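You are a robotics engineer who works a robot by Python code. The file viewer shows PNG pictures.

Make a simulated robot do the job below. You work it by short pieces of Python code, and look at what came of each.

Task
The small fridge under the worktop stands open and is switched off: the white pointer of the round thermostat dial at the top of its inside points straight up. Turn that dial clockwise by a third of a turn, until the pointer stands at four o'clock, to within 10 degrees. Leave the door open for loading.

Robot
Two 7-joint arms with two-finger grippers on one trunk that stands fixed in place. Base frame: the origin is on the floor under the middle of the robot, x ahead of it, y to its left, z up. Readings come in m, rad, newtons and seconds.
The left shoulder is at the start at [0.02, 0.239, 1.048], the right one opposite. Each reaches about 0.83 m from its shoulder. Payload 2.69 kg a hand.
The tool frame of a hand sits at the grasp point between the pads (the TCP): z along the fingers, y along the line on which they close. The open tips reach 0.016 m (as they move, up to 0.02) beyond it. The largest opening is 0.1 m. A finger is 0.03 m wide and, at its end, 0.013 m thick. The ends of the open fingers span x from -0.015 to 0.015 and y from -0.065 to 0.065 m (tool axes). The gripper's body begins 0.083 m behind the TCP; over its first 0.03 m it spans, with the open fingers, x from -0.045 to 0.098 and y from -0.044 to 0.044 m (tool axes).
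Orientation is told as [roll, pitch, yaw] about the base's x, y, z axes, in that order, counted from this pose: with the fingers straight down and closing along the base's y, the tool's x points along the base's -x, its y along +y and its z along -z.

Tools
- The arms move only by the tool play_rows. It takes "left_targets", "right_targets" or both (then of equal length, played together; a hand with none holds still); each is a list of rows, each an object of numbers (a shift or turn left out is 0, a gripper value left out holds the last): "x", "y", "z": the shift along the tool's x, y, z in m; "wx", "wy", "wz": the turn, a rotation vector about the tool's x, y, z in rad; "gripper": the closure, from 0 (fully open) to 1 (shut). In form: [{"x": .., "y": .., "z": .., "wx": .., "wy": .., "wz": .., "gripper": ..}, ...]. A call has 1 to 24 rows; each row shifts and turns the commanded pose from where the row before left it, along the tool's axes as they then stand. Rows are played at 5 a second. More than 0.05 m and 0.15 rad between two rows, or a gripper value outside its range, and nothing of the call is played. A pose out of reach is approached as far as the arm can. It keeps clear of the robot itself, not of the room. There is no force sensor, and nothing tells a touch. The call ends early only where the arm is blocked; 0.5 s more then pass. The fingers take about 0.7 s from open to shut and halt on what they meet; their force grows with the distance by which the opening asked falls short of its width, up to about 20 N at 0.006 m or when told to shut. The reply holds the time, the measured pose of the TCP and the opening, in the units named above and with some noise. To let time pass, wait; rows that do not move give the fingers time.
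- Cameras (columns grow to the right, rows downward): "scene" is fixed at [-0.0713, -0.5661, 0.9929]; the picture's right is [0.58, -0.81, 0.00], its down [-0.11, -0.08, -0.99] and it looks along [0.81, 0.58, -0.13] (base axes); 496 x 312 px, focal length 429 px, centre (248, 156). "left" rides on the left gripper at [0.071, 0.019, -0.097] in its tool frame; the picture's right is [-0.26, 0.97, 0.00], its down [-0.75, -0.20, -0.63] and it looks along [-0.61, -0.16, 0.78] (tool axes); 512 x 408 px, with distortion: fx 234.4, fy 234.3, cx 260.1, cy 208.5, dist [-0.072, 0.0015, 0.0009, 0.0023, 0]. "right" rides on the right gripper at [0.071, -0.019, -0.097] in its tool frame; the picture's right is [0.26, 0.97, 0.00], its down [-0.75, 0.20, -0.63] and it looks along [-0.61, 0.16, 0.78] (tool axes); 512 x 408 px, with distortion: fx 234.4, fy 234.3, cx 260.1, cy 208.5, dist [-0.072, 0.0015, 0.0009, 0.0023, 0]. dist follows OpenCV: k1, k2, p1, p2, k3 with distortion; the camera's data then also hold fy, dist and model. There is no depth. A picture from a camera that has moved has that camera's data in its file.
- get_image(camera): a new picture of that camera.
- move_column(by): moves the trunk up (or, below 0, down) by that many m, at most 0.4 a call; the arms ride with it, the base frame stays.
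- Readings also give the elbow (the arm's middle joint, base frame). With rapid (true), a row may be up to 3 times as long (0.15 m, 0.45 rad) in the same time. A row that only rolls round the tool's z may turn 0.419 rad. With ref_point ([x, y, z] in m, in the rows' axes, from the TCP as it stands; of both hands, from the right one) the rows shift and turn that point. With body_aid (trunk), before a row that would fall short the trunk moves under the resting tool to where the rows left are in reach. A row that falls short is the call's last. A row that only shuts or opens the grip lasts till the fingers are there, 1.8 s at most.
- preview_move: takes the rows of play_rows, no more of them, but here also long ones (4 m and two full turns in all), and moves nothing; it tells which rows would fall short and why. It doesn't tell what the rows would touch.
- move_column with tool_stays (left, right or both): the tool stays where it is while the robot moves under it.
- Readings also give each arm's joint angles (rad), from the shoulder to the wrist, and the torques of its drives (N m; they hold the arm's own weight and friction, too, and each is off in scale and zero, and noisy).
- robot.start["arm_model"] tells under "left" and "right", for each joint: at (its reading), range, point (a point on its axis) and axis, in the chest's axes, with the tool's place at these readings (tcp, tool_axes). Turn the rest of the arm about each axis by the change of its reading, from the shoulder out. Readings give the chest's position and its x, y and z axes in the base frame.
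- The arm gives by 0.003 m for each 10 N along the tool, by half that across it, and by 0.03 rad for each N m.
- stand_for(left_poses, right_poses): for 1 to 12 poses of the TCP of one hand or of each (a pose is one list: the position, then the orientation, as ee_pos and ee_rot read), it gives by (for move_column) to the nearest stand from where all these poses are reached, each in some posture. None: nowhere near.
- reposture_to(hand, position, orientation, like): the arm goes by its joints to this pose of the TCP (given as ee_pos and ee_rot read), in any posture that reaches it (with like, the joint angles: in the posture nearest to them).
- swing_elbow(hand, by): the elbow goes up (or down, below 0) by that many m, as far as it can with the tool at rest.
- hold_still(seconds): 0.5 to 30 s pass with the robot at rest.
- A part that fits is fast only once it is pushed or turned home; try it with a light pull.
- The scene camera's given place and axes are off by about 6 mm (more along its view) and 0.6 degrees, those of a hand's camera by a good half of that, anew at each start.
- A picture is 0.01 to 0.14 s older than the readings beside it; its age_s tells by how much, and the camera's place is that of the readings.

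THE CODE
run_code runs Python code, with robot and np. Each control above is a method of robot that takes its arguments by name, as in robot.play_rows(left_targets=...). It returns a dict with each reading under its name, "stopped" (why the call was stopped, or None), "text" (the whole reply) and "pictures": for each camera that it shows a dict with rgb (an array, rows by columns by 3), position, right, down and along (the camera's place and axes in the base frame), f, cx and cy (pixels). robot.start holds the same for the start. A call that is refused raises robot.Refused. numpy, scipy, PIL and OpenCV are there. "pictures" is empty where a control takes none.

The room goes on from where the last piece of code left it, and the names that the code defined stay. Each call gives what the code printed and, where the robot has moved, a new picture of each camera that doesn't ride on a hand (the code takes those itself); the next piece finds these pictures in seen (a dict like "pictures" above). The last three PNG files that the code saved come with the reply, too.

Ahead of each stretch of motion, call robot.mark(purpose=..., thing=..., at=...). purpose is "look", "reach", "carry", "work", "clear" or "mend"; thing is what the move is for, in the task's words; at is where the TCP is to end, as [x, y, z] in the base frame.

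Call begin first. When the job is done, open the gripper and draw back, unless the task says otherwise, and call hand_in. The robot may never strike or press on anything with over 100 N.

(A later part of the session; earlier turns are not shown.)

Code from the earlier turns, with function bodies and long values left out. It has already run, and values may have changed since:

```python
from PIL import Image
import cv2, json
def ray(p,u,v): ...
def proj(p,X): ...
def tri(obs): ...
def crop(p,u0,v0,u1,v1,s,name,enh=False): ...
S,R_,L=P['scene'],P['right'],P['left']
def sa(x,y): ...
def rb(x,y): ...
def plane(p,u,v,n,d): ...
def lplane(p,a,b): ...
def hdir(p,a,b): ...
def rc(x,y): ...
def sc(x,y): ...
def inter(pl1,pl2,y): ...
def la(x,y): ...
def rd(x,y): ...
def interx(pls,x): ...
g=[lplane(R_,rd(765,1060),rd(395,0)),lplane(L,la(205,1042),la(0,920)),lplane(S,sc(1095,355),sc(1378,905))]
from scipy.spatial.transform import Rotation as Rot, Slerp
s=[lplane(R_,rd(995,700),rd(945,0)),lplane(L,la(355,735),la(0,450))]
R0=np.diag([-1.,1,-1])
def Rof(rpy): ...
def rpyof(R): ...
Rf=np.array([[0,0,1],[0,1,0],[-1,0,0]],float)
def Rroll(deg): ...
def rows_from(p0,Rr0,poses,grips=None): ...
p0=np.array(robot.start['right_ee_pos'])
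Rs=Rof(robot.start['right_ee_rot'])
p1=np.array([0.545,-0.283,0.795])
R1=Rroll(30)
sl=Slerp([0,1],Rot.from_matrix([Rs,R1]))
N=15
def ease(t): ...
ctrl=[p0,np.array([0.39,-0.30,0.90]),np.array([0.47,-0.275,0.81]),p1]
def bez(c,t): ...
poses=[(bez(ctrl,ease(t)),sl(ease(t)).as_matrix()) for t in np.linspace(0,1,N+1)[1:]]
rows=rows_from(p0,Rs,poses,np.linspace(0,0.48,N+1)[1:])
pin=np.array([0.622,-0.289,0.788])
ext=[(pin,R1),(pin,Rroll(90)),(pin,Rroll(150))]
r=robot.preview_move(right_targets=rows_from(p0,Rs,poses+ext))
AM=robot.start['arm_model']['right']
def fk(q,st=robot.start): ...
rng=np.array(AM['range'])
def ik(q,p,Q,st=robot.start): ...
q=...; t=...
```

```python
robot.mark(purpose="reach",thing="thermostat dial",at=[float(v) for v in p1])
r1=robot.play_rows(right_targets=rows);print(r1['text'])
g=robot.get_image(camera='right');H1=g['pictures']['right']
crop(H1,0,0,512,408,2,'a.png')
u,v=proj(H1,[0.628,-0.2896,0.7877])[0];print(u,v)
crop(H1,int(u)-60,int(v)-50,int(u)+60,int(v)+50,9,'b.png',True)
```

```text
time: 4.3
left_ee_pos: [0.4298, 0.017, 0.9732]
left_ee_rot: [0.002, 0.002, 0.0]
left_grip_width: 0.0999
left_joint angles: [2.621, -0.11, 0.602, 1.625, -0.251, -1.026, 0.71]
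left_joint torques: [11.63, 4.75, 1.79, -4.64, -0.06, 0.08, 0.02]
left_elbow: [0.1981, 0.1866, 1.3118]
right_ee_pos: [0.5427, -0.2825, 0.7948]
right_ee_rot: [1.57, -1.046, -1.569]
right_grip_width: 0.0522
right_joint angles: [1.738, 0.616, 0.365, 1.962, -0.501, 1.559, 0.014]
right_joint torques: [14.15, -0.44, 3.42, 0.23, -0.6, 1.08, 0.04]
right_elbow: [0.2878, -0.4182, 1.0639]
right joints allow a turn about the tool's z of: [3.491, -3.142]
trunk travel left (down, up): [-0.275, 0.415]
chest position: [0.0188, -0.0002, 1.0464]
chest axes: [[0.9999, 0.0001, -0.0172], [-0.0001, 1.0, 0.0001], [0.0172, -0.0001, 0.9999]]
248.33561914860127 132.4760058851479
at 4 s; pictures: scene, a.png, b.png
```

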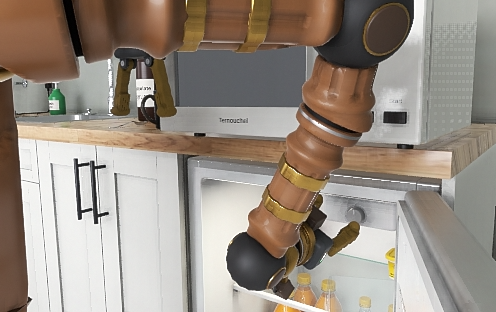

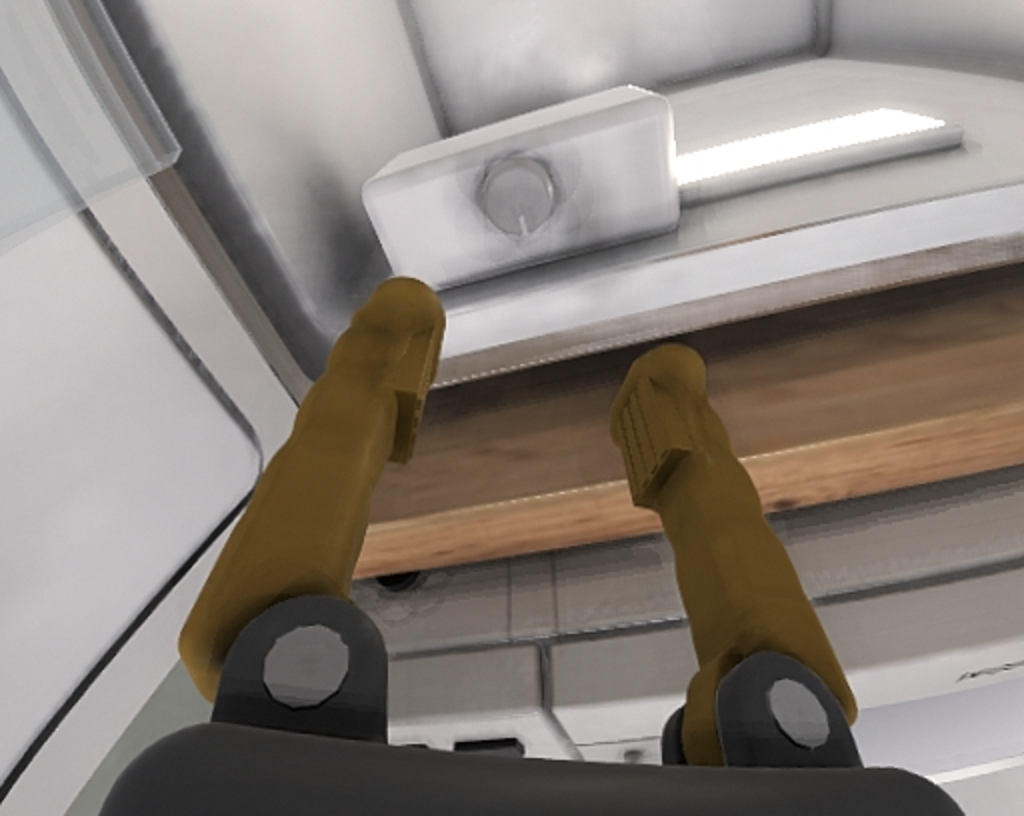

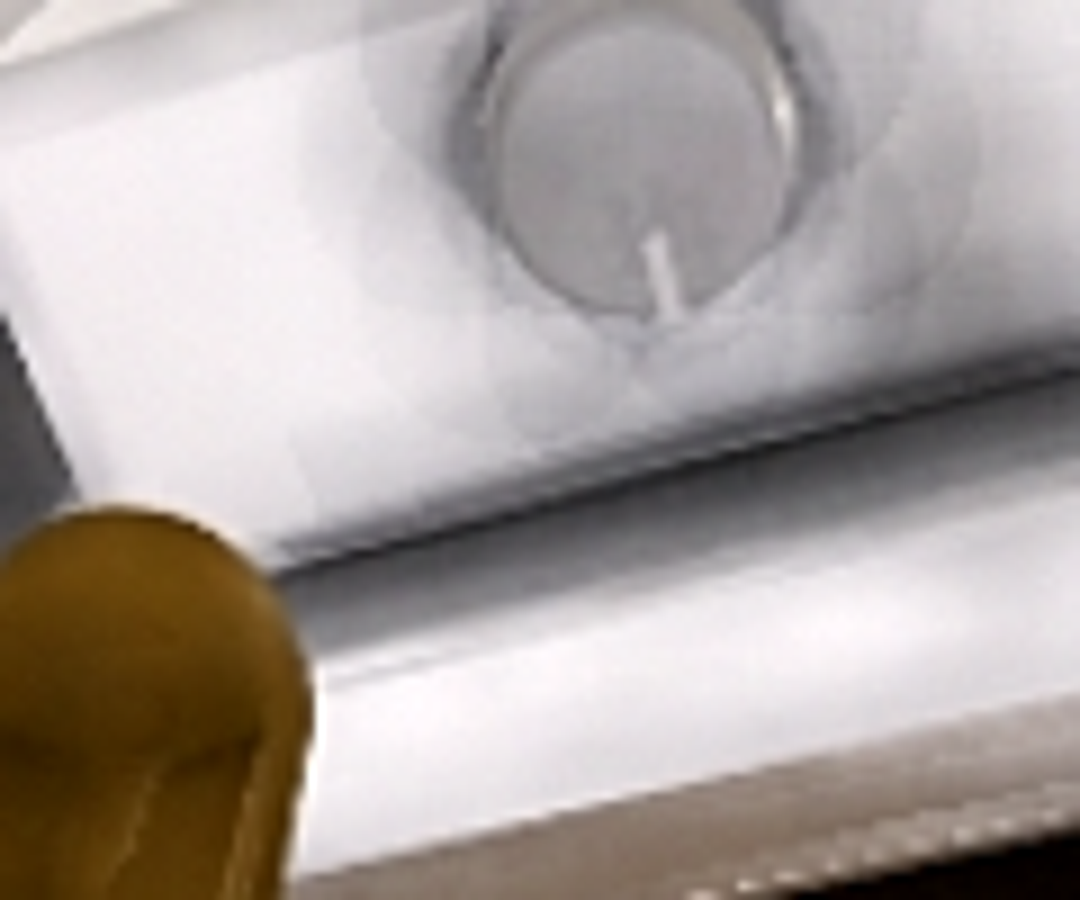

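```python
print({k:v for k,v in H1.items() if k!='rgb'})
hb=lambda x,y:(H1,188+x/9,82+y/9)
f1=hb(637,167)
print('face 3',tri([sa(522,440),rb(590,268),f1]))
print('face R0,H1',tri([rb(590,268),f1]))
print('face S,H1',tri([sa(522,440),f1]))
print('BL',tri([rb(880,285),(H1,667/2,98/2)]),tri([sa(168,468),(H1,667/2,98/2)]))
print('BR',tri([rb(238,188),(H1,365/2,190/2)]),tri([sa(1020,605),(H1,365/2,190/2)]))
print('mw gap',tri([(R_,570/2,632/2),(H1,545/2,645/2)]))
print('stop',tri([(R_,503/2,689/2),(H1,490/2,746/2)]))
print('gasket',tri([(R_,*rd(765,1060)),(H1,262/2,460/2)]))
crop(H1,170,30,350,170,7,'b.png',True)
crop(seen['scene'],280,170,420,300,8,'a.png',True)
```

```text
{'position': array([ 0.446, -0.263,  0.723]), 'right': array([-0.001,  0.965,  0.261]), 'down': array([-0.628, -0.204,  0.751]), 'along': array([ 0.778, -0.163,  0.607]), 'f': 234.4, 'cx': 260.1, 'cy': 208.5, 'fy': 234.3, 'dist': array([-0.072,  0.002,  0.001,  0.002,  0.   ]), 'model': 'radial', 'age_s': 0.049}
face 3 (array([ 0.654, -0.279,  0.774]), [np.float64(0.007398170751454482), np.float64(0.005687184049368385), np.float64(0.0030892444864138602)])
face R0,H1 (array([ 0.649, -0.278,  0.771]), [np.float64(0.0014856860758569626), np.float64(0.001485686075857002)])
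face S,H1 (array([ 0.669, -0.278,  0.776]), [np.float64(0.0004550817345465917), np.float64(0.00045508173454654656)])
BL (array([ 0.665, -0.21 ,  0.751]), [np.float64(0.0007537764170766682), np.float64(0.0007537764170765929)]) (array([ 0.697, -0.204,  0.755]), [np.float64(0.0018029047950500815), np.float64(0.0018029047950500628)])
BR (array([ 0.669, -0.345,  0.751]), [np.float64(0.0022379831825685066), np.float64(0.002237983182568687)]) (array([ 0.689, -0.349,  0.757]), [np.float64(0.0018051990436367812), np.float64(0.0018051990436367812)])
mw gap (array([ 0.535, -0.301,  0.914]), [np.float64(0.002618145227143824), np.float64(0.0026181452271437818)])
stop (array([ 0.512, -0.342,  0.959]), [np.float64(0.000738168935734313), np.float64(0.0007381689357342054)])
gasket (array([ 0.575, -0.383,  0.821]), [np.float64(0.009083320152430943), np.float64(0.009083320152430956)])
at 4 s; pictures: b.png, a.png
```

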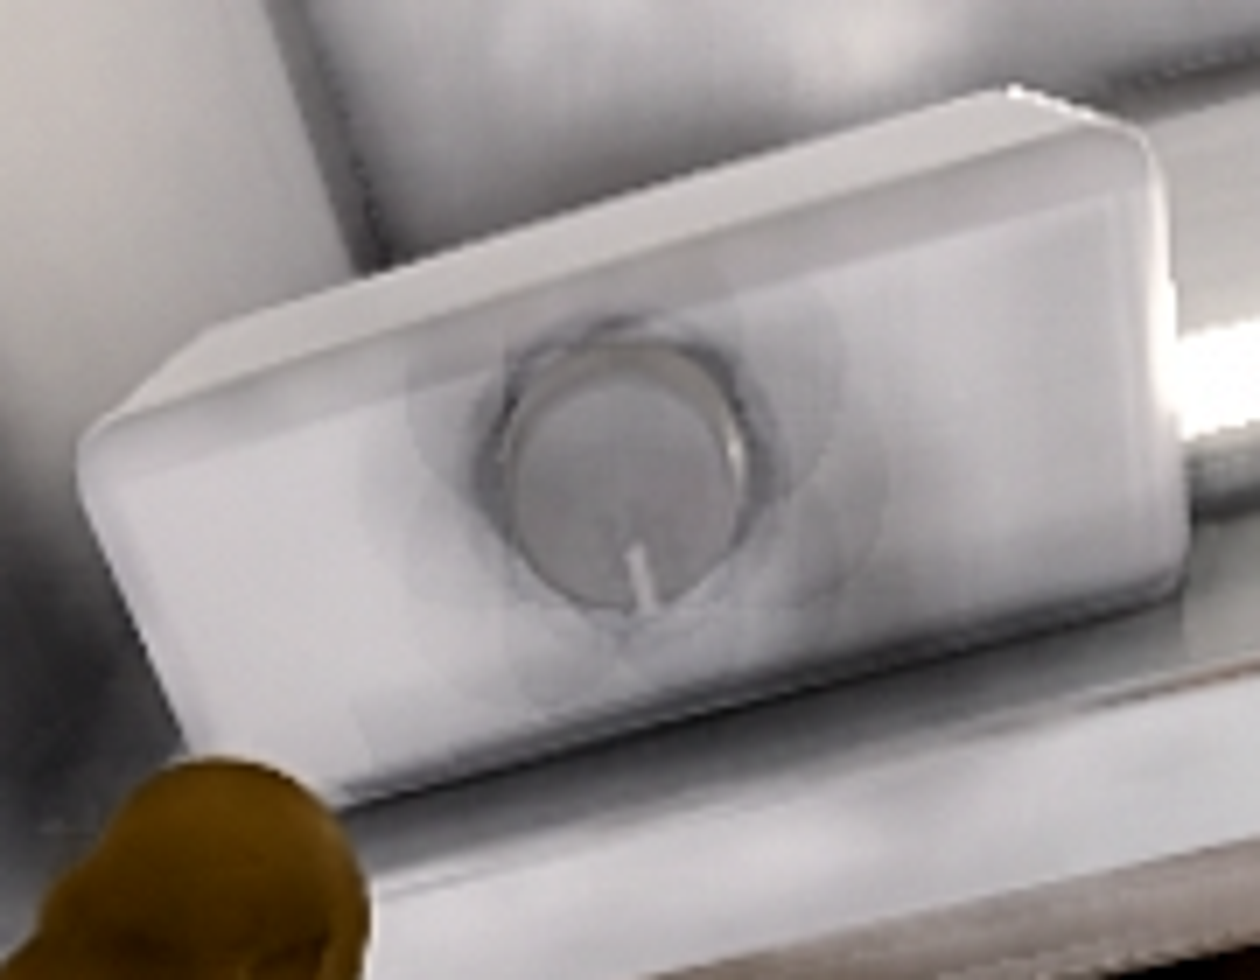

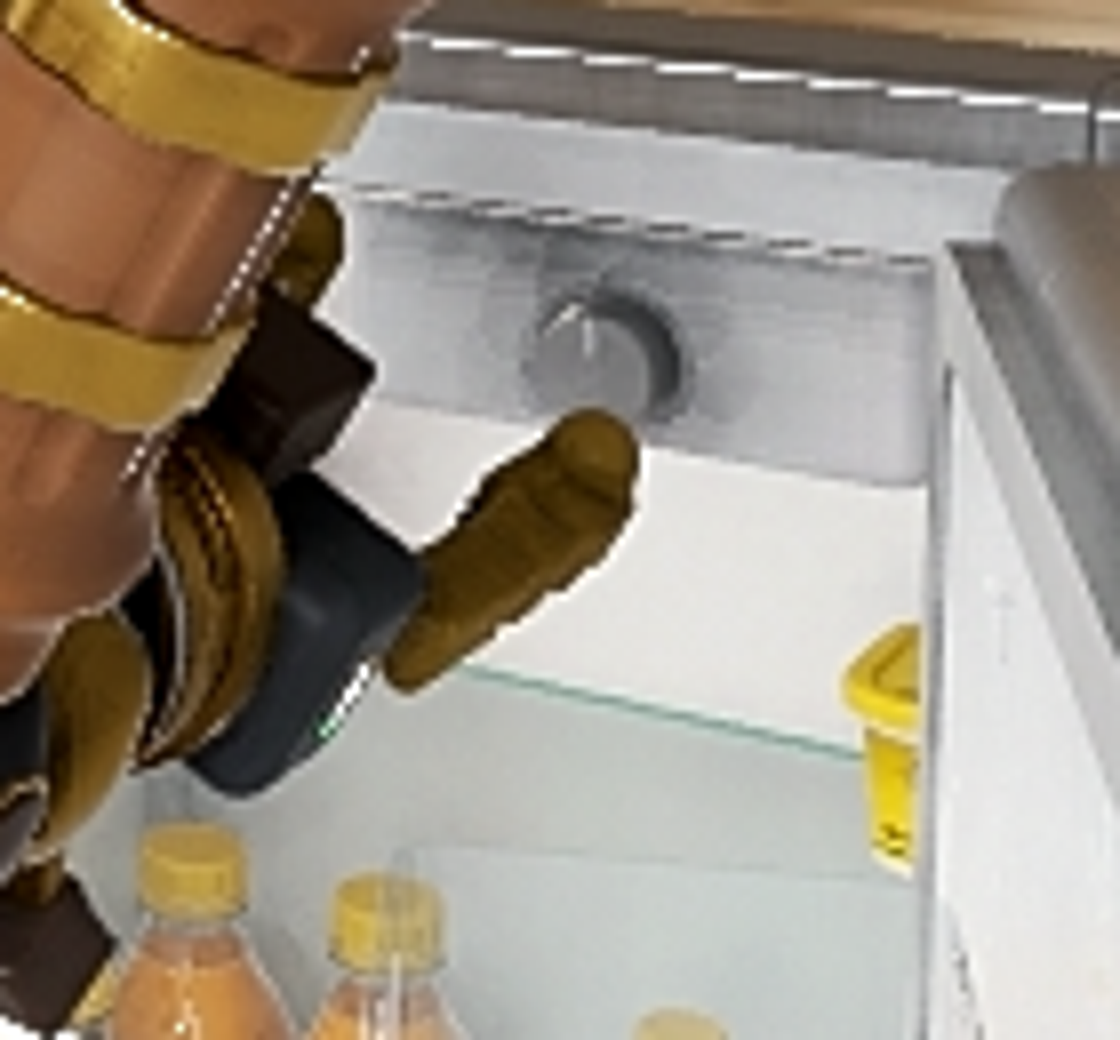

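```python
crop(H1,80,125,250,385,5,'a.png',True)
crop(H1,280,150,450,400,5,'b.png',True)
crop(H1,0,0,170,260,5,'c.png',True)
```

```text
at 4 s; pictures: a.png, b.png, c.png
```

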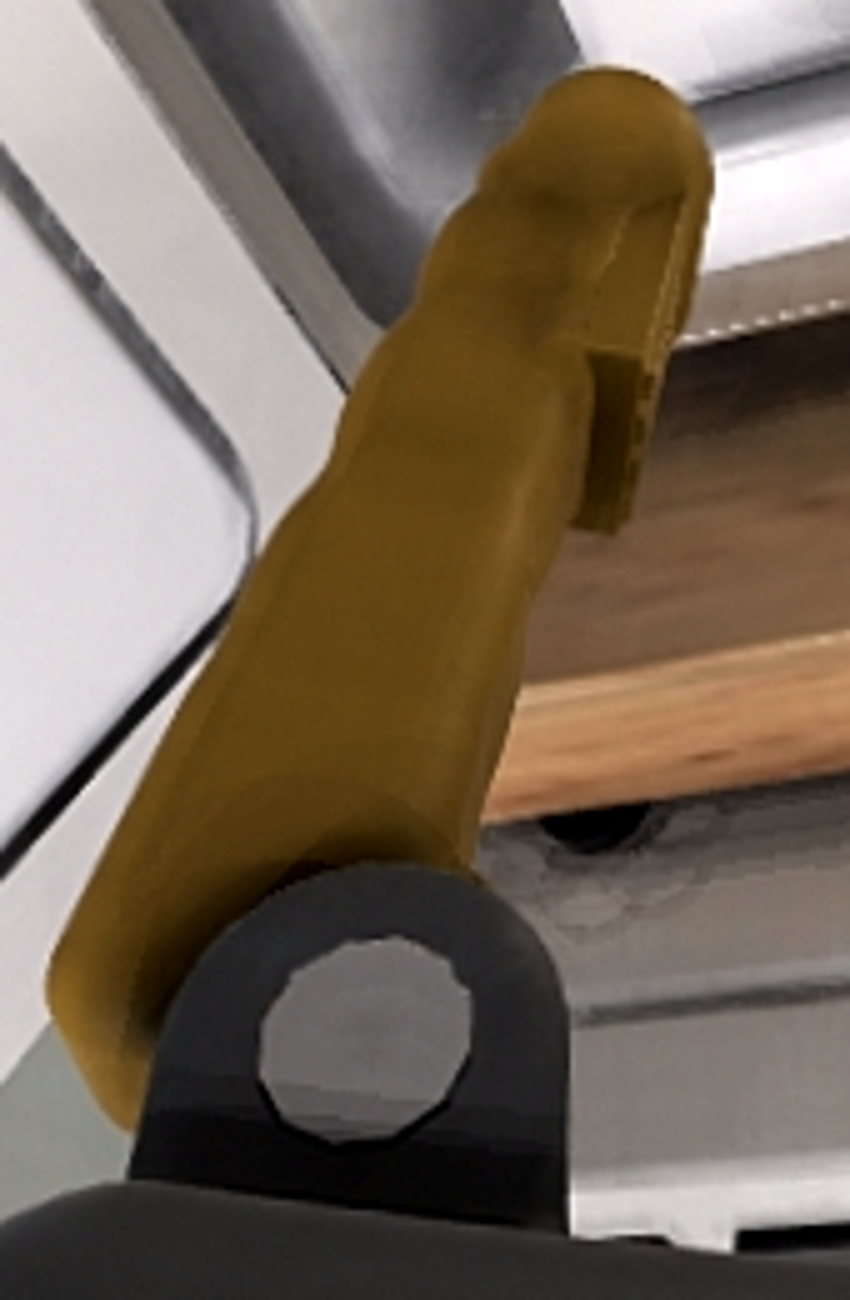

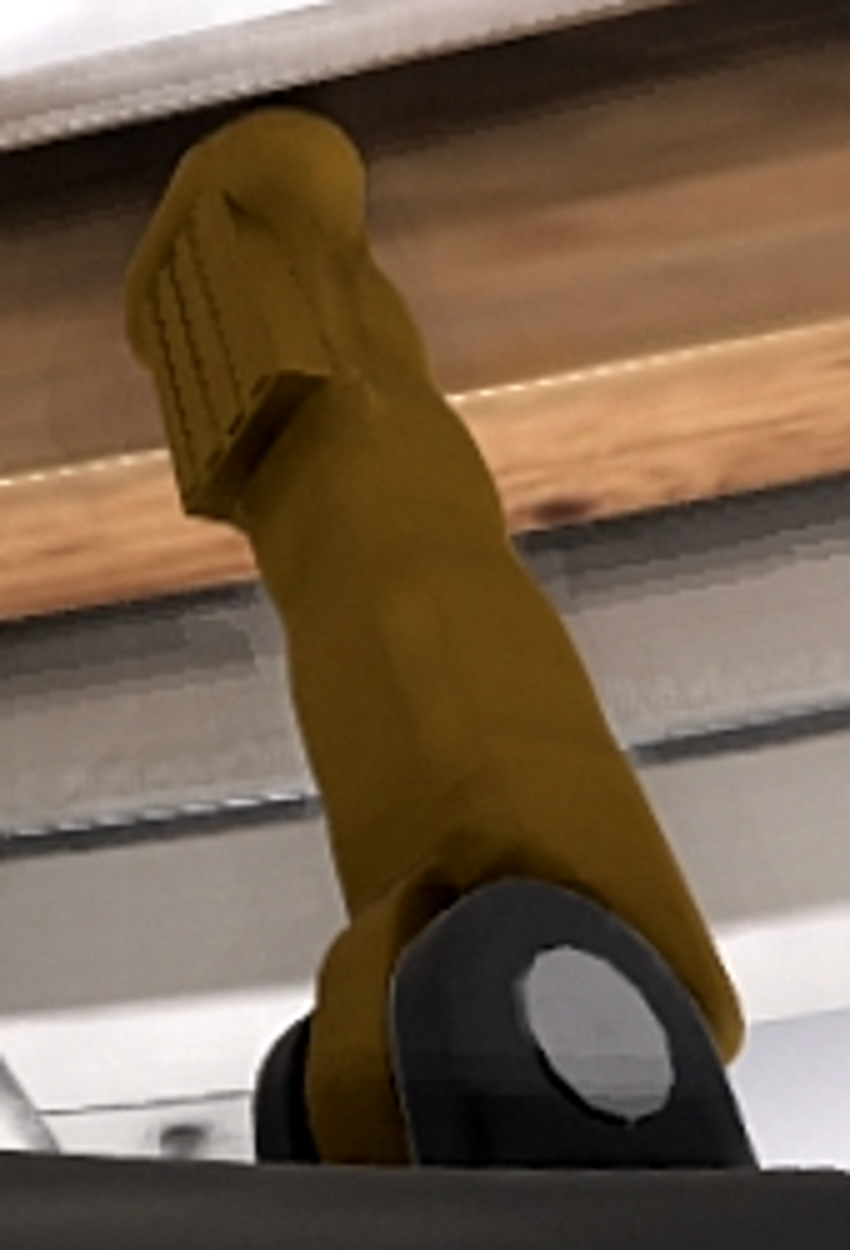

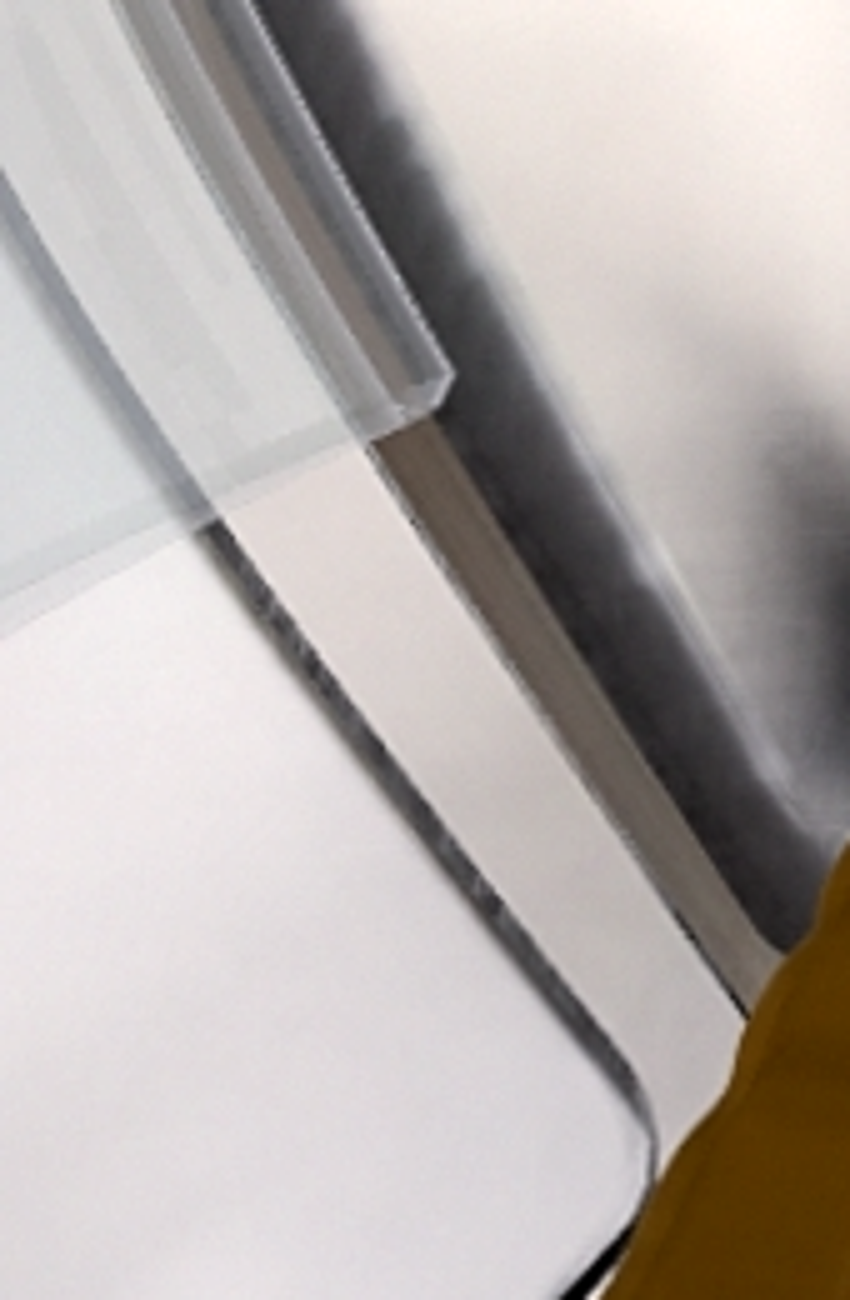

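```python
from scipy.optimize import least_squares
def pose(r,h='right'): return np.array(r[h+'_ee_pos']),Rof(r[h+'_ee_rot'])
views={'S':(S,'s',None),'R0':(R_,'r',pose(robot.start)),'L0':(L,'l',pose(robot.start,'left')),'H1':(H1,'r',pose(g))}
def adj(view,e):
    p,k,ps=view; d=e[k]; Q=ps[1] if ps else np.eye(3)
    dR=Rot.from_rotvec(Q@d[3:]).as_matrix(); q=dict(p)
    q['position']=p['position']+Q@d[:3]
    for n in('right','down','along'): q[n]=dR@p[n]
    return q
W={'face':{'S':sa(522,440)[1:],'R0':rb(590,268)[1:],'H1':f1[1:]},
   'ptr_in':{'S':sa(523,412)[1:],'R0':rb(604,285)[1:],'H1':hb(653,232)[1:]},
   'stop':{'S':(260+720/7,818/7),'R0':(180+358/5,290+272/5)},
   'cap1':{'S':sc(535,785),'R0':rb(1108,88)[1:],'L0':(589/2,437/2)},
   'cap2':{'S':sc(740,757),'R0':rb(825,208)[1:]},
   'cap3':{'S':sc(620,725),'R0':rb(1005,238)[1:]},
   'cap4':{'S':sc(925,840),'R0':rb(568,125)[1:],'L0':la(1000,965)},
   'yog1':{'R0':rd(912,808),'L0':la(886,768)},'yog2':{'R0':rd(1004,828),'L0':la(980,745)},
   'bottle':{'R0':rd(890,347),'L0':la(588,385)},'milk':{'R0':rd(860,146),'L0':la(417,256)},
   'wt':{'S':sc(1352,244),'R0':rc(100,212)},
   'gap':{'S':(260+562/7,975/7),'R0':(180+520/5,290+128/5)},
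  }
# gripper features: (view, pose, side, feature, uv)
PR,PL,PH=pose(robot.start),pose(robot.start,'left'),pose(g)
G=[('H1',PH,-1,'disc',0,(153.0,332.7)),('H1',PH,1,'disc',0,(399.8,356.0)),
   ('L0',PL,-1,'disc',0,(115,373.5)),('L0',PL,1,'disc',0,(401.5,350.5)),
   ('S',PR,1,'disc',0,(260+312/7,464/7)),('S',PR,-1,'disc',0,(260+718/7,443/7)),
   ('S',PL,1,'disc',0,(370/3,190/3)),('S',PL,-1,'disc',0,(447/3,183/3)),
   ('H1',PH,-1,'pn',1,(80+640/5,125+355/5)),('H1',PH,-1,'pf',1,(80+617/5,125+533/5)),
   ('H1',PH,1,'pn',1,(280+272/5,150+375/5)),('H1',PH,1,'pf',1,(280+186/5,150+513/5)),
   ('R0',PR,-1,'pn',0,rd(565,765)),('R0',PR,-1,'pf',0,rd(560,910)),('R0',PR,1,'pf',0,(690/2,518/2)),
   ('L0',PL,-1,'pn',0,la(612,932)),('L0',PL,-1,'pf',0,la(698,1045)),
   ('S',PR,1,'pn',0,(260+250/7,812/7)),('S',PR,1,'pf',0,(260+312/7,808/7)),('S',PR,-1,'pf',0,(260+790/7,825/7)),
   ('H1',PH,-1,'ball',1,(80+617/5,125+160/5)),('H1',PH,1,'ball',1,(280+288/5,150+188/5)),
   ('R0',PR,-1,'ball',0,rd(497,605)),
   ('S',PR,1,'ball',0,(260+153/7,982/7)),('S',PR,-1,'ball',0,(1158/3,440/3))]
def gfeat(gp,side,f,k):
    a,b,c,pa,py,pz,bx,by,bz=gp[:9]; th=0 if k==0 else gp[8+k]
    if f=='disc': return np.array([a,side*b,c])
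    x,y,z={'pn':(pa,py,pz),'pf':(-pa,py,pz),'ball':(bx,by,bz)}[f]
    y,z=y-b,z-c; y,z=y*np.cos(th)-z*np.sin(th),y*np.sin(th)+z*np.cos(th)
    return np.array([x,side*(y+b),z+c])
def solve(W,G,nth=1,show=True):
    names=list(W);X0=np.array([tri([(views[v][0],*uv) for v,uv in W[n].items()])[0] for n in names])
    gp0=np.r_[0.02,0.03,-0.075,0.01,0.045,-0.015,0.008,0.057,0.008,[0.3]*nth];ng=len(gp0)
    def un(x): return {'s':x[:6],'r':x[6:12],'l':x[12:18]},x[18:18+ng],x[18+ng:].reshape(-1,3)
    def res(x):
        e,gp,X=un(x);C={k:adj(v,e) for k,v in views.items()};o=[]
        for n,Xi in zip(names,X):
            for v,uv in W[n].items(): o+=list((proj(C[v],Xi)[0]-uv)/(0.8 if n in('face','ptr_in') else 1.2))
        for v,ps,side,f,k,uv in G: o+=list((proj(C[v],ps[0]+ps[1]@gfeat(gp,side,f,k))[0]-uv)/1.2)
        o+=list(e['s']/np.r_[[0.005]*3,[0.008]*3])+list(e['r']/np.r_[[0.0025]*3,[0.005]*3])+list(e['l']/np.r_[[0.0025]*3,[0.005]*3])
        return np.array(o)
    s=least_squares(res,np.r_[np.zeros(18),gp0,X0.ravel()],loss='soft_l1',x_scale=0.01)
    e,gp,X=un(s.x);sd=np.sqrt(np.diag(np.linalg.inv(s.jac.T@s.jac)))
    if show:
        np.set_printoptions(precision=4,suppress=True,linewidth=160)
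        print(e,gp,sep='\n');print('sd r',sd[6:12])
        for i,n in enumerate(names):print(n,X[i],sd[18+ng+3*i:21+ng+3*i])
        print(np.round(s.fun,1))
    return e,gp,dict(zip(names,X))
E,GP,XW=solve(W,G)
```

```text
Traceback (most recent call last):
  File "code11", line 4, in <module>
    views={'S':(S,'s',None),'R0':(R_,'r',pose(robot.start)),'L0':(L,'l',pose(robot.start,'left')),'H1':(H1,'r',pose(g))}
                                                                                                               ~~~~^^^
  File "code11", line 3, in pose
    def pose(r,h='right'): return np.array(r[h+'_ee_pos']),Rof(r[h+'_ee_rot'])
                                           ~^^^^^^^^^^^^^
KeyError: 'right_ee_pos'
at 4 s; pictures: none, as the robot has not moved
```

```python
print(g.keys())
PR,PL,PH=pose(robot.start),pose(robot.start,'left'),pose(r1)
for p,ps in((R_,PR),(L,PL),(H1,PH)): print(np.round(ps[1].T@(p['position']-ps[0]),4).tolist(),np.round(ps[1].T@p['along'],4).tolist(),np.round(ps[1].T@p['right'],4).tolist())
views={'S':(S,'s',None),'R0':(R_,'r',PR),'L0':(L,'l',PL),'H1':(H1,'r',PH)}
def adj(view,e):
    p,k,ps=view; d=e[k]; Q=ps[1] if ps else np.eye(3)
    dR=Rot.from_rotvec(Q@d[3:]).as_matrix(); q=dict(p)
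    q['position']=p['position']+Q@d[:3]
    for n in('right','down','along'): q[n]=dR@p[n]
    return q
W={'face':{'S':sa(522,440)[1:],'R0':rb(590,268)[1:],'H1':f1[1:]},
   'ptr_in':{'S':sa(523,412)[1:],'R0':rb(604,285)[1:],'H1':hb(653,232)[1:]},
   'stop':{'S':(260+720/7,818/7),'R0':(180+358/5,290+272/5)},
   'cap1':{'S':sc(535,785),'R0':rb(1108,88)[1:],'L0':(589/2,437/2)},
   'cap2':{'S':sc(740,757),'R0':rb(825,208)[1:]},
   'cap3':{'S':sc(620,725),'R0':rb(1005,238)[1:]},
   'cap4':{'S':sc(925,840),'R0':rb(568,125)[1:],'L0':la(1000,965)},
   'yog1':{'R0':rd(912,808),'L0':la(886,768)},'yog2':{'R0':rd(1004,828),'L0':la(980,745)},
   'bottle':{'R0':rd(890,347),'L0':la(588,385)},'milk':{'R0':rd(860,146),'L0':la(417,256)},
   'wt':{'S':sc(1352,244),'R0':rc(100,212)},
   'gap':{'S':(260+562/7,975/7),'R0':(180+520/5,290+128/5)},
  }
G=[('H1',PH,-1,'disc',0,(153.0,332.7)),('H1',PH,1,'disc',0,(399.8,356.0)),
   ('L0',PL,-1,'disc',0,(115,373.5)),('L0',PL,1,'disc',0,(401.5,350.5)),
   ('S',PR,1,'disc',0,(260+312/7,464/7)),('S',PR,-1,'disc',0,(260+718/7,443/7)),
   ('S',PL,1,'disc',0,(370/3,190/3)),('S',PL,-1,'disc',0,(447/3,183/3)),
   ('H1',PH,-1,'pn',1,(80+640/5,125+355/5)),('H1',PH,-1,'pf',1,(80+617/5,125+533/5)),
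   ('H1',PH,1,'pn',1,(280+272/5,150+375/5)),('H1',PH,1,'pf',1,(280+186/5,150+513/5)),
   ('R0',PR,-1,'pn',0,rd(565,765)),('R0',PR,-1,'pf',0,rd(560,910)),('R0',PR,1,'pf',0,(690/2,518/2)),
   ('L0',PL,-1,'pn',0,la(612,932)),('L0',PL,-1,'pf',0,la(698,1045)),
   ('S',PR,1,'pn',0,(260+250/7,812/7)),('S',PR,1,'pf',0,(260+312/7,808/7)),('S',PR,-1,'pf',0,(260+790/7,825/7)),
   ('H1',PH,-1,'ball',1,(80+617/5,125+160/5)),('H1',PH,1,'ball',1,(280+288/5,150+188/5)),
   ('R0',PR,-1,'ball',0,rd(497,605)),
   ('S',PR,1,'ball',0,(260+153/7,982/7)),('S',PR,-1,'ball',0,(1158/3,440/3))]
def gfeat(gp,side,f,k):
    a,b,c,pa,py,pz,bx,by,bz=gp[:9]; th=0 if k==0 else gp[8+k]
    if f=='disc': return np.array([a,side*b,c])
    x,y,z={'pn':(pa,py,pz),'pf':(-pa,py,pz),'ball':(bx,by,bz)}[f]
    y,z=y-b,z-c; y,z=y*np.cos(th)-z*np.sin(th),y*np.sin(th)+z*np.cos(th)
    return np.array([x,side*(y+b),z+c])
def solve(W,G,nth=1,show=True):
    names=list(W);X0=np.array([tri([(views[v][0],*uv) for v,uv in W[n].items()])[0] for n in names])
    gp0=np.r_[0.02,0.03,-0.075,0.01,0.045,-0.015,0.008,0.057,0.008,[0.3]*nth];ng=len(gp0)
    def un(x): return {'s':x[:6],'r':x[6:12],'l':x[12:18]},x[18:18+ng],x[18+ng:].reshape(-1,3)
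    def res(x):
        e,gp,X=un(x);C={k:adj(v,e) for k,v in views.items()};o=[]
        for n,Xi in zip(names,X):
            for v,uv in W[n].items(): o+=list((proj(C[v],Xi)[0]-uv)/(0.8 if n in('face','ptr_in') else 1.2))
        for v,ps,side,f,k,uv in G: o+=list((proj(C[v],ps[0]+ps[1]@gfeat(gp,side,f,k))[0]-uv)/1.2)
        o+=list(e['s']/np.r_[[0.005]*3,[0.008]*3])+list(e['r']/np.r_[[0.0025]*3,[0.005]*3])+list(e['l']/np.r_[[0.0025]*3,[0.005]*3])
        return np.array(o)
    s=least_squares(res,np.r_[np.zeros(18),gp0,X0.ravel()],loss='soft_l1',x_scale=0.01)
    e,gp,X=un(s.x);sd=np.sqrt(np.diag(np.linalg.inv(s.jac.T@s.jac)))
    if show:
        np.set_printoptions(precision=4,suppress=True,linewidth=160)
        print(e,gp,sep='\n');print('sd r',sd[6:12])
        for i,n in enumerate(names):print(n,X[i],sd[18+ng+3*i:21+ng+3*i])
        print(np.round(s.fun,1))
    return e,gp,dict(zip(names,X))
E,GP,XW=solve(W,G)
```

```text
dict_keys(['stopped', 'text', 'taken', 'pictures'])
[0.0711, -0.0185, -0.0973] [-0.6085, 0.1616, 0.7769] [0.2577, 0.9662, 0.0009]
[0.071, 0.0182, -0.0965] [-0.6093, -0.1623, 0.7762] [-0.2583, 0.9661, -0.0008]
[0.072, -0.0186, -0.097] [-0.6076, 0.1623, 0.7775] [0.2579, 0.9661, -0.0001]
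{'s': array([-0.0023, -0.0034,  0.0016,  0.0038,  0.0128,  0.0036]), 'r': array([-0.0005, -0.0044, -0.003 , -0.0024, -0.0028,  0.0016]), 'l': array([-0.0043,  0.0005,  0.0026, -0.0007, -0.0044, -0.0023])}
[ 0.0129  0.0326 -0.0782  0.0101  0.0438 -0.0239  0.012   0.0598  0.003   0.2732]
sd r [0.0011 0.0005 0.0023 0.0033 0.0043 0.0031]
face [ 0.6542 -0.2813  0.7723] [0.0029 0.0009 0.0017]
ptr_in [ 0.6515 -0.2812  0.7778] [0.0027 0.0009 0.0017]
stop [ 0.5129 -0.3469  0.9623] [0.0061 0.0019 0.0028]
cap1 [0.9172 0.014  0.4572] [0.009  0.0046 0.0068]
cap2 [ 1.0025 -0.0716  0.4639] [0.0238 0.0113 0.0145]
cap3 [1.0048 0.0074 0.4629] [0.025  0.0138 0.0152]
cap4 [ 1.0118 -0.1769  0.4382] [0.0103 0.0038 0.0074]
yog1 [ 0.8547 -0.255   0.2885] [0.0111 0.0044 0.0147]
yog2 [ 0.8559 -0.1553  0.2861] [0.0112 0.0043 0.0149]
bottle [ 0.4475 -0.3788  0.241 ] [0.0048 0.0043 0.0134]
milk [ 0.3187 -0.4303  0.2952] [0.0038 0.0042 0.0117]
wt [ 0.5812 -0.4519  0.8728] [0.0054 0.0016 0.0031]
gap [ 0.517  -0.3114  0.9283] [0.0057 0.0025 0.0031]
[ 0.3  0.3  0.9  0.3 -0.1  0.  -0.4 -0.1 -0.2  0.1 -0.1 -0.  -0.   0.  -0.   0.   0.   0.  -0.1  0.7 -0.  -0.6  0.1  0.   0.2 -0.   0.   0.   0.1 -0.  -0.2
  0.3  0.   0.4 -0.2  0.2  0.  -0.   0.   0.   0.1 -0.3  0.   0.3  0.1 -0.3  0.   0.3  0.1 -0.2  0.   0.3 -0.3  0.3 -0.4  0.2 -0.2  0.  -0.2  0.   0.   0.1
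 -0.3 -0.  -0.2 -0.1 -0.1  0.1 -0.7  0.2 -0.5  0.2  0.1 -0.5 -0.1 -0.2  0.3  2.7 -0.2  0.9  0.7  0.1  0.1  0.5 -0.1 -0.5  0.2 -1.3  0.2 -1.2  0.1 -0.2  0.7
  0.1 -0.1  0.4 -0.3  0.2  5.2 -0.3 -0.4  0.1 -0.8  0.4  0.1 -2.2  0.4 -0.4  0.5 -0.3 -0.5 -0.7  0.3  0.5  1.6  0.5 -0.2 -1.8 -1.2 -0.5 -0.6  0.3 -1.7  0.2
  1.  -0.1 -0.9 -0.5]
at 4 s; pictures: none, as the robot has not moved
```

```python
C={k:adj(v,E) for k,v in views.items()}
def intery(pls,y):
    A=np.array([p[0][[0,2]] for p in pls]);b=np.array([p[1]-p[0][1]*y for p in pls]);s=np.linalg.lstsq(A,b,rcond=None)[0];return s,A@s-b
hc=lambda x,y:(170+x/7,30+y/7)
print('frame inner',intery([lplane(C['R0'],rc(370,205),rc(865,275)),lplane(C['S'],sc(130,242),sc(1080,362)),lplane(C['H1'],hc(380,893),hc(1255,668))],-0.28))
print('worktop',intery([lplane(C['R0'],rc(100,212),rc(1355,366)),lplane(C['S'],sc(0,120),sc(1350,243)),lplane(C['H1'],(370/2,522/2),(620/2,483/2))],-0.28))
print('house bottom',intery([lplane(C['R0'],rc(385,137),rc(625,172)),lplane(C['S'],sa(180,472)[1:],sa(1000,605)[1:]),lplane(C['H1'],hc(110,420),hc(1090,122))],-0.28))
print('shelf top',[interx([lplane(C['R0'],rd(995,700),rd(945,0)),lplane(C['L0'],la(355,735),la(0,450)),lplane(C['H1'],(435/5,412/5),(0,640/5))],x) for x in(0.5,0.4)])
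o,d=ray(C['H1'],450/5,380/5);print([o+d*t for t in(0.05,0.06,0.07,0.08,0.1)])
# face rectified
def rect(p,c,half=0.03,n=600):
    ys,zs=np.meshgrid(np.linspace(half,-half,n),np.linspace(half,-half,n))
    X=np.stack([np.full(ys.size,c[0]),c[1]+ys.ravel(),c[2]+zs.ravel()],1)
    uv=proj(p,X).astype(np.float32).reshape(n,n,2)
    a=cv2.remap(p['rgb'],uv[...,0]-0.5,uv[...,1]-0.5,cv2.INTER_CUBIC).astype(float)
    lo,hi=np.percentile(a,1),np.percentile(a,99.8);a=np.clip((a-lo)/(hi-lo)*255,0,255).astype(np.uint8).copy()
    cv2.circle(a,(n//2,n//2),int(0.015/half*n/2),(255,0,0),1);cv2.drawMarker(a,(n//2,n//2),(255,0,0),0,14)
    return a
Image.fromarray(np.hstack([rect(C[k],XW['face'],n=500) for k in('S','R0','H1')])).save('a.png')
```

```text
frame inner (array([0.6456, 0.8112]), array([0.0001, 0.0002, 0.0001]))
worktop (array([0.5787, 0.8737]), array([-0.0005, -0.0006, -0.0002]))
house bottom (array([0.6758, 0.7503]), array([0.0009, 0.0016, 0.0008]))
shelf top [(0.5, array([-0.3112,  0.7243])), (0.4, array([-0.3484,  0.7276]))]
[array([ 0.4838, -0.2949,  0.7195]), array([ 0.492 , -0.3006,  0.7191]), array([ 0.5003, -0.3062,  0.7187]), array([ 0.5085, -0.3119,  0.7183]), array([ 0.525 , -0.3231,  0.7175])]
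at 4 s; pictures: a.png
```

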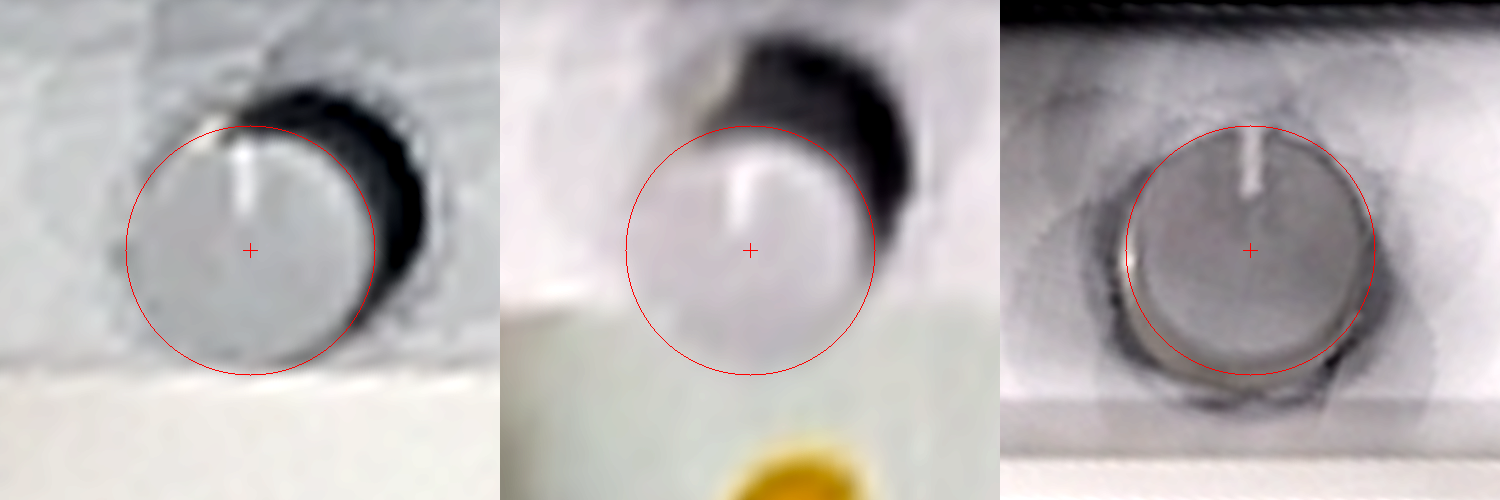

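```python
p2=np.array([0.620,-0.2813,0.7723])
c=[p1,p1+[0.025,0,-0.008],p2-[0.03,0,0],p2]
poses2=[(bez(c,t),R1) for t in (0.25,0.55,0.82,1.0)]
robot.mark(purpose="reach",thing="thermostat dial",at=[0.652,-0.2813,0.7723])
r2=robot.play_rows(right_targets=rows_from(p1,R1,poses2));print(r2['text'])
H2=robot.get_image(camera='right')['pictures']['right']
views['H2']=(H2,'r',pose(r2));C={k:adj(v,E) for k,v in views.items()}
crop(H2,0,0,512,408,2,'a.png')
u,v=proj(C['H2'],XW['face'])[0];print(u,v)
u0,v0=int(u)-60,int(v)-55;print(u0,v0)
crop(H2,u0,v0,u0+120,v0+110,9,'b.png',True)
Image.fromarray(np.hstack([rect(C[k],XW['face'],n=700) for k in('H1','H2')])).save('c.png')
```

```text
time: 5.6
left_ee_pos: [0.4299, 0.017, 0.9732]
left_ee_rot: [0.002, 0.002, 0.0]
left_grip_width: 0.0999
left_joint angles: [2.623, -0.11, 0.602, 1.627, -0.251, -1.025, 0.71]
left_joint torques: [10.92, 4.88, 1.74, -4.92, -0.04, -0.02, 0.06]
left_elbow: [0.1981, 0.1866, 1.3118]
right_ee_pos: [0.62, -0.2802, 0.7721]
right_ee_rot: [1.575, -1.046, -1.574]
right_grip_width: 0.0522
right_joint angles: [1.646, 0.508, 0.436, 1.632, -0.442, 1.367, 0.108]
right_joint torques: [16.04, -0.78, 3.69, -1.59, -0.36, 0.97, 0.09]
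right_elbow: [0.3056, -0.3877, 1.0437]
right joints allow a turn about the tool's z of: [4.014, -3.491]
trunk travel left (down, up): [-0.275, 0.415]
chest position: [0.0189, -0.0002, 1.0464]
chest axes: [[0.9998, 0.0001, -0.0174], [-0.0001, 1.0, 0.0001], [0.0174, -0.0001, 0.9998]]
264.0056629659472 166.43921511092867
204 111
at 6 s; pictures: scene, a.png, b.png, c.png
```

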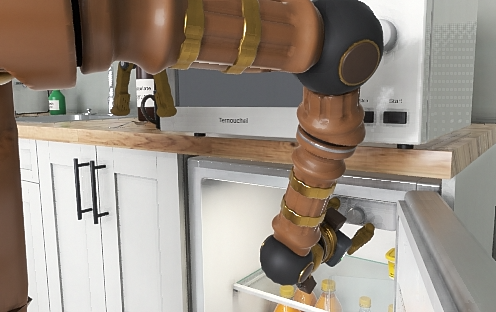

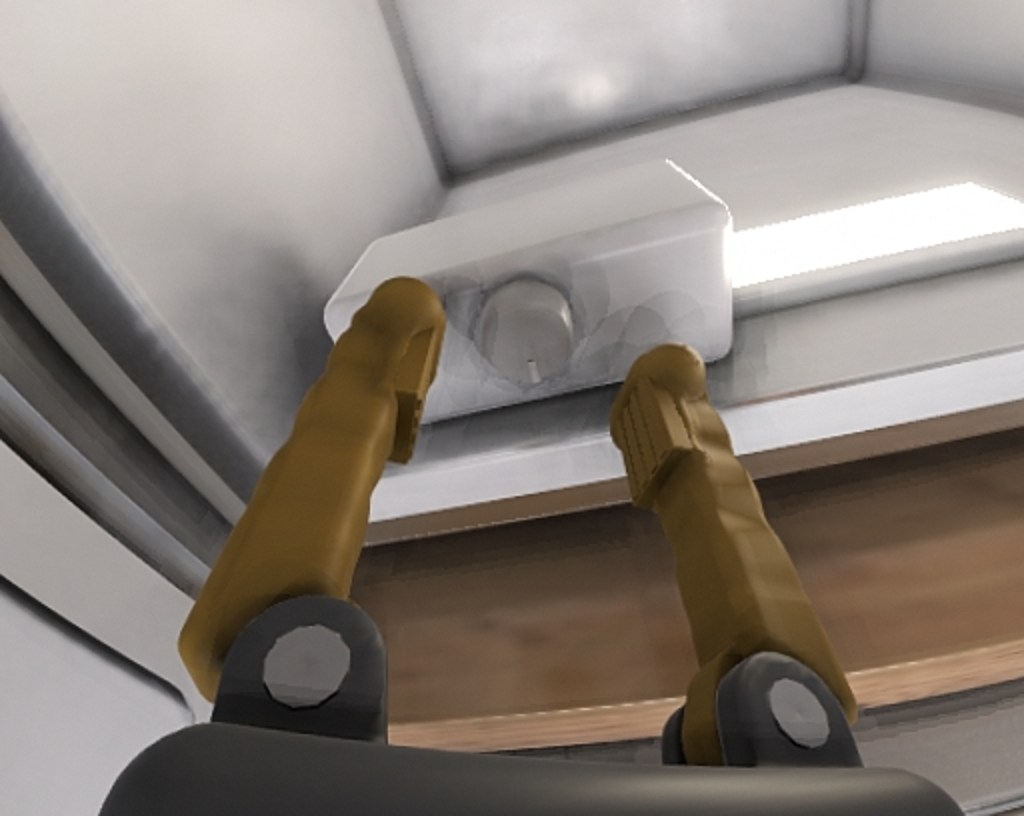

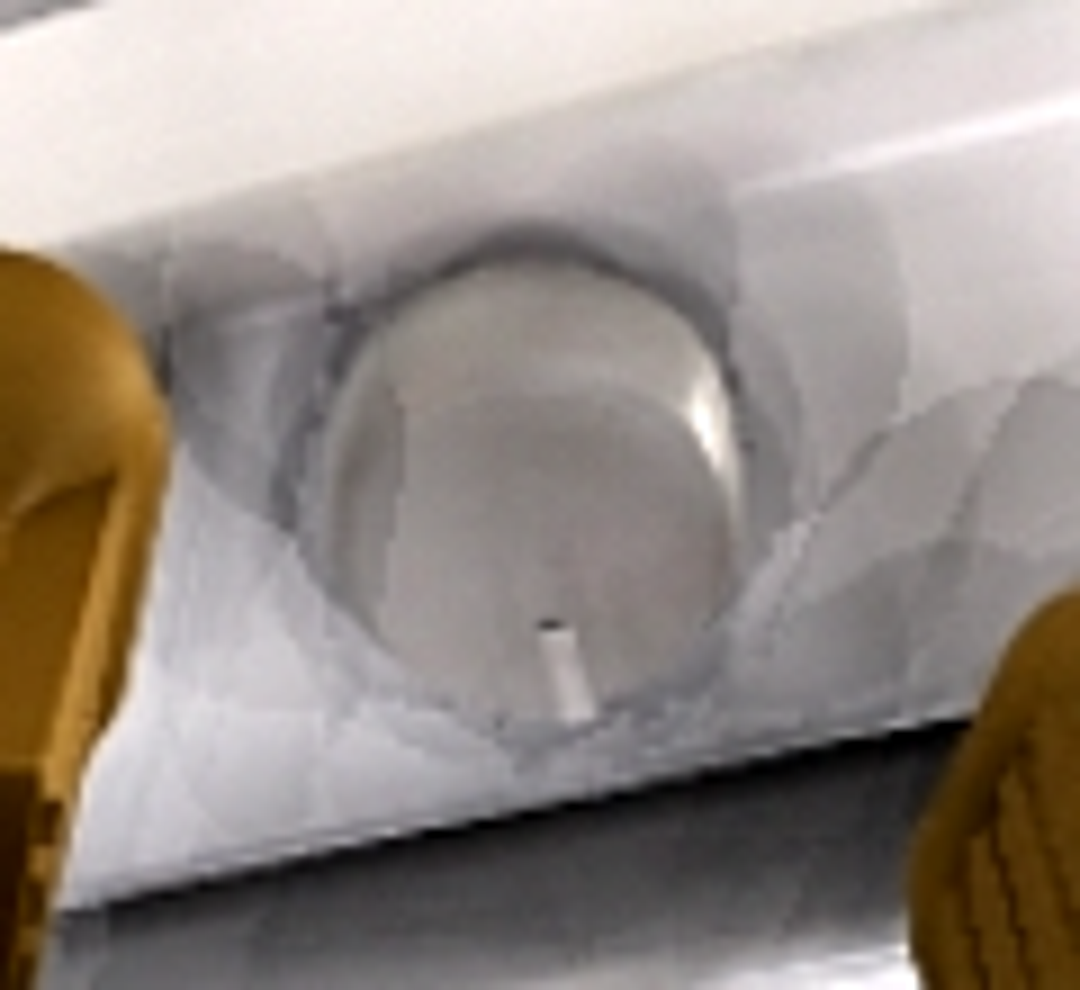

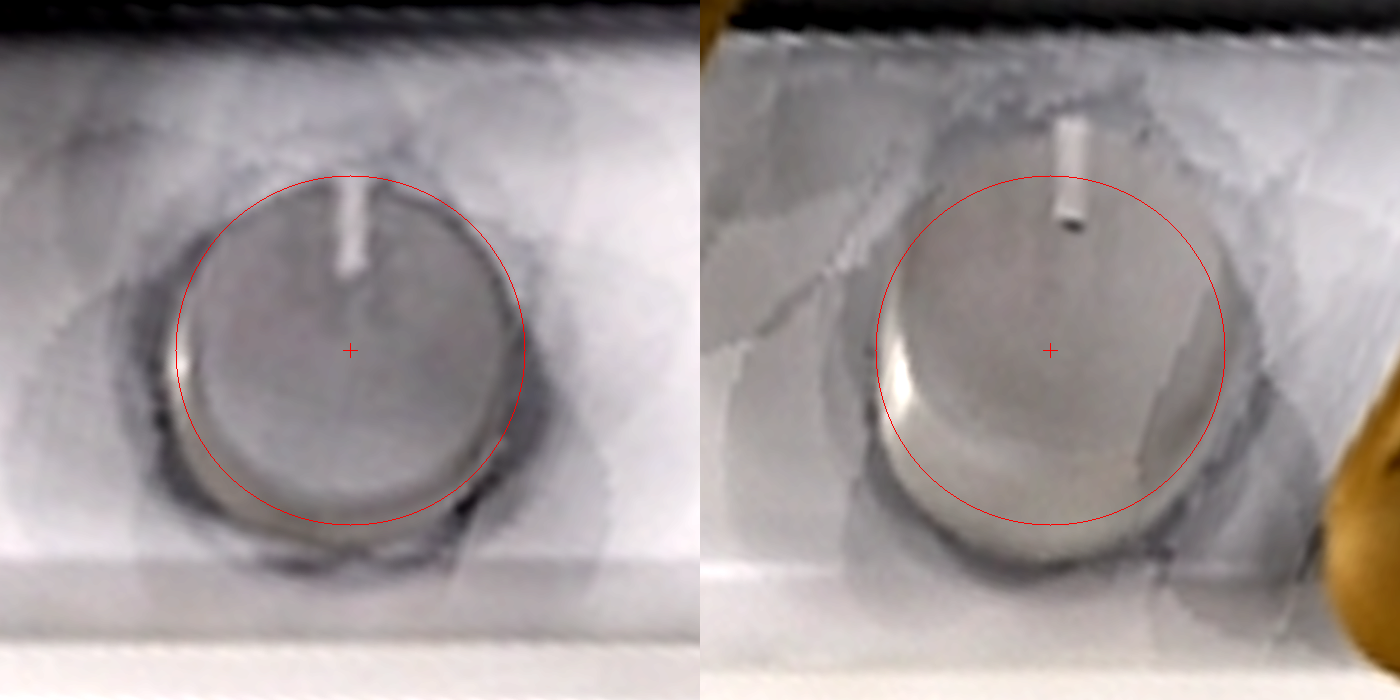

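```python
print(np.round(pose(r2)[1].T@(H2['position']-pose(r2)[0]),4),H2['position'],H2['along'],H2['right'],H1['position'],H1['along'],H1['right'])
def stack(ps,boxes,s):
    out=[]
    for p,(u0,v0,u1,v1) in zip(ps,boxes):
        a=p['rgb'][v0:v1,u0:u1].astype(float);lo,hi=np.percentile(a,8),np.percentile(a,99.5)
        a=np.clip((a-lo)/(hi-lo)*255,0,255).astype(np.uint8)
        out.append(np.array(Image.fromarray(a).resize(((u1-u0)*s,(v1-v0)*s),Image.BICUBIC)))
    return out
a,b=stack([H1,H2],[(170,0,500,160),(150,20,480,220)],4)
Image.fromarray(a).save('a.png');Image.fromarray(b).save('b.png')
a,b=stack([H1,H2],[(230,65,290,130),(234,132,294,197)],12)
Image.fromarray(np.hstack([a,b])).save('c.png')
```

```text
[ 0.072  -0.0184 -0.0983] [ 0.5218 -0.2601  0.7004] [ 0.7755 -0.1645  0.6096] [-0.0008  0.9652  0.2614] [ 0.4456 -0.2626  0.7232] [ 0.7779 -0.1631  0.6068] [-0.0011  0.9653  0.2609]
at 6 s; pictures: a.png, b.png, c.png
```

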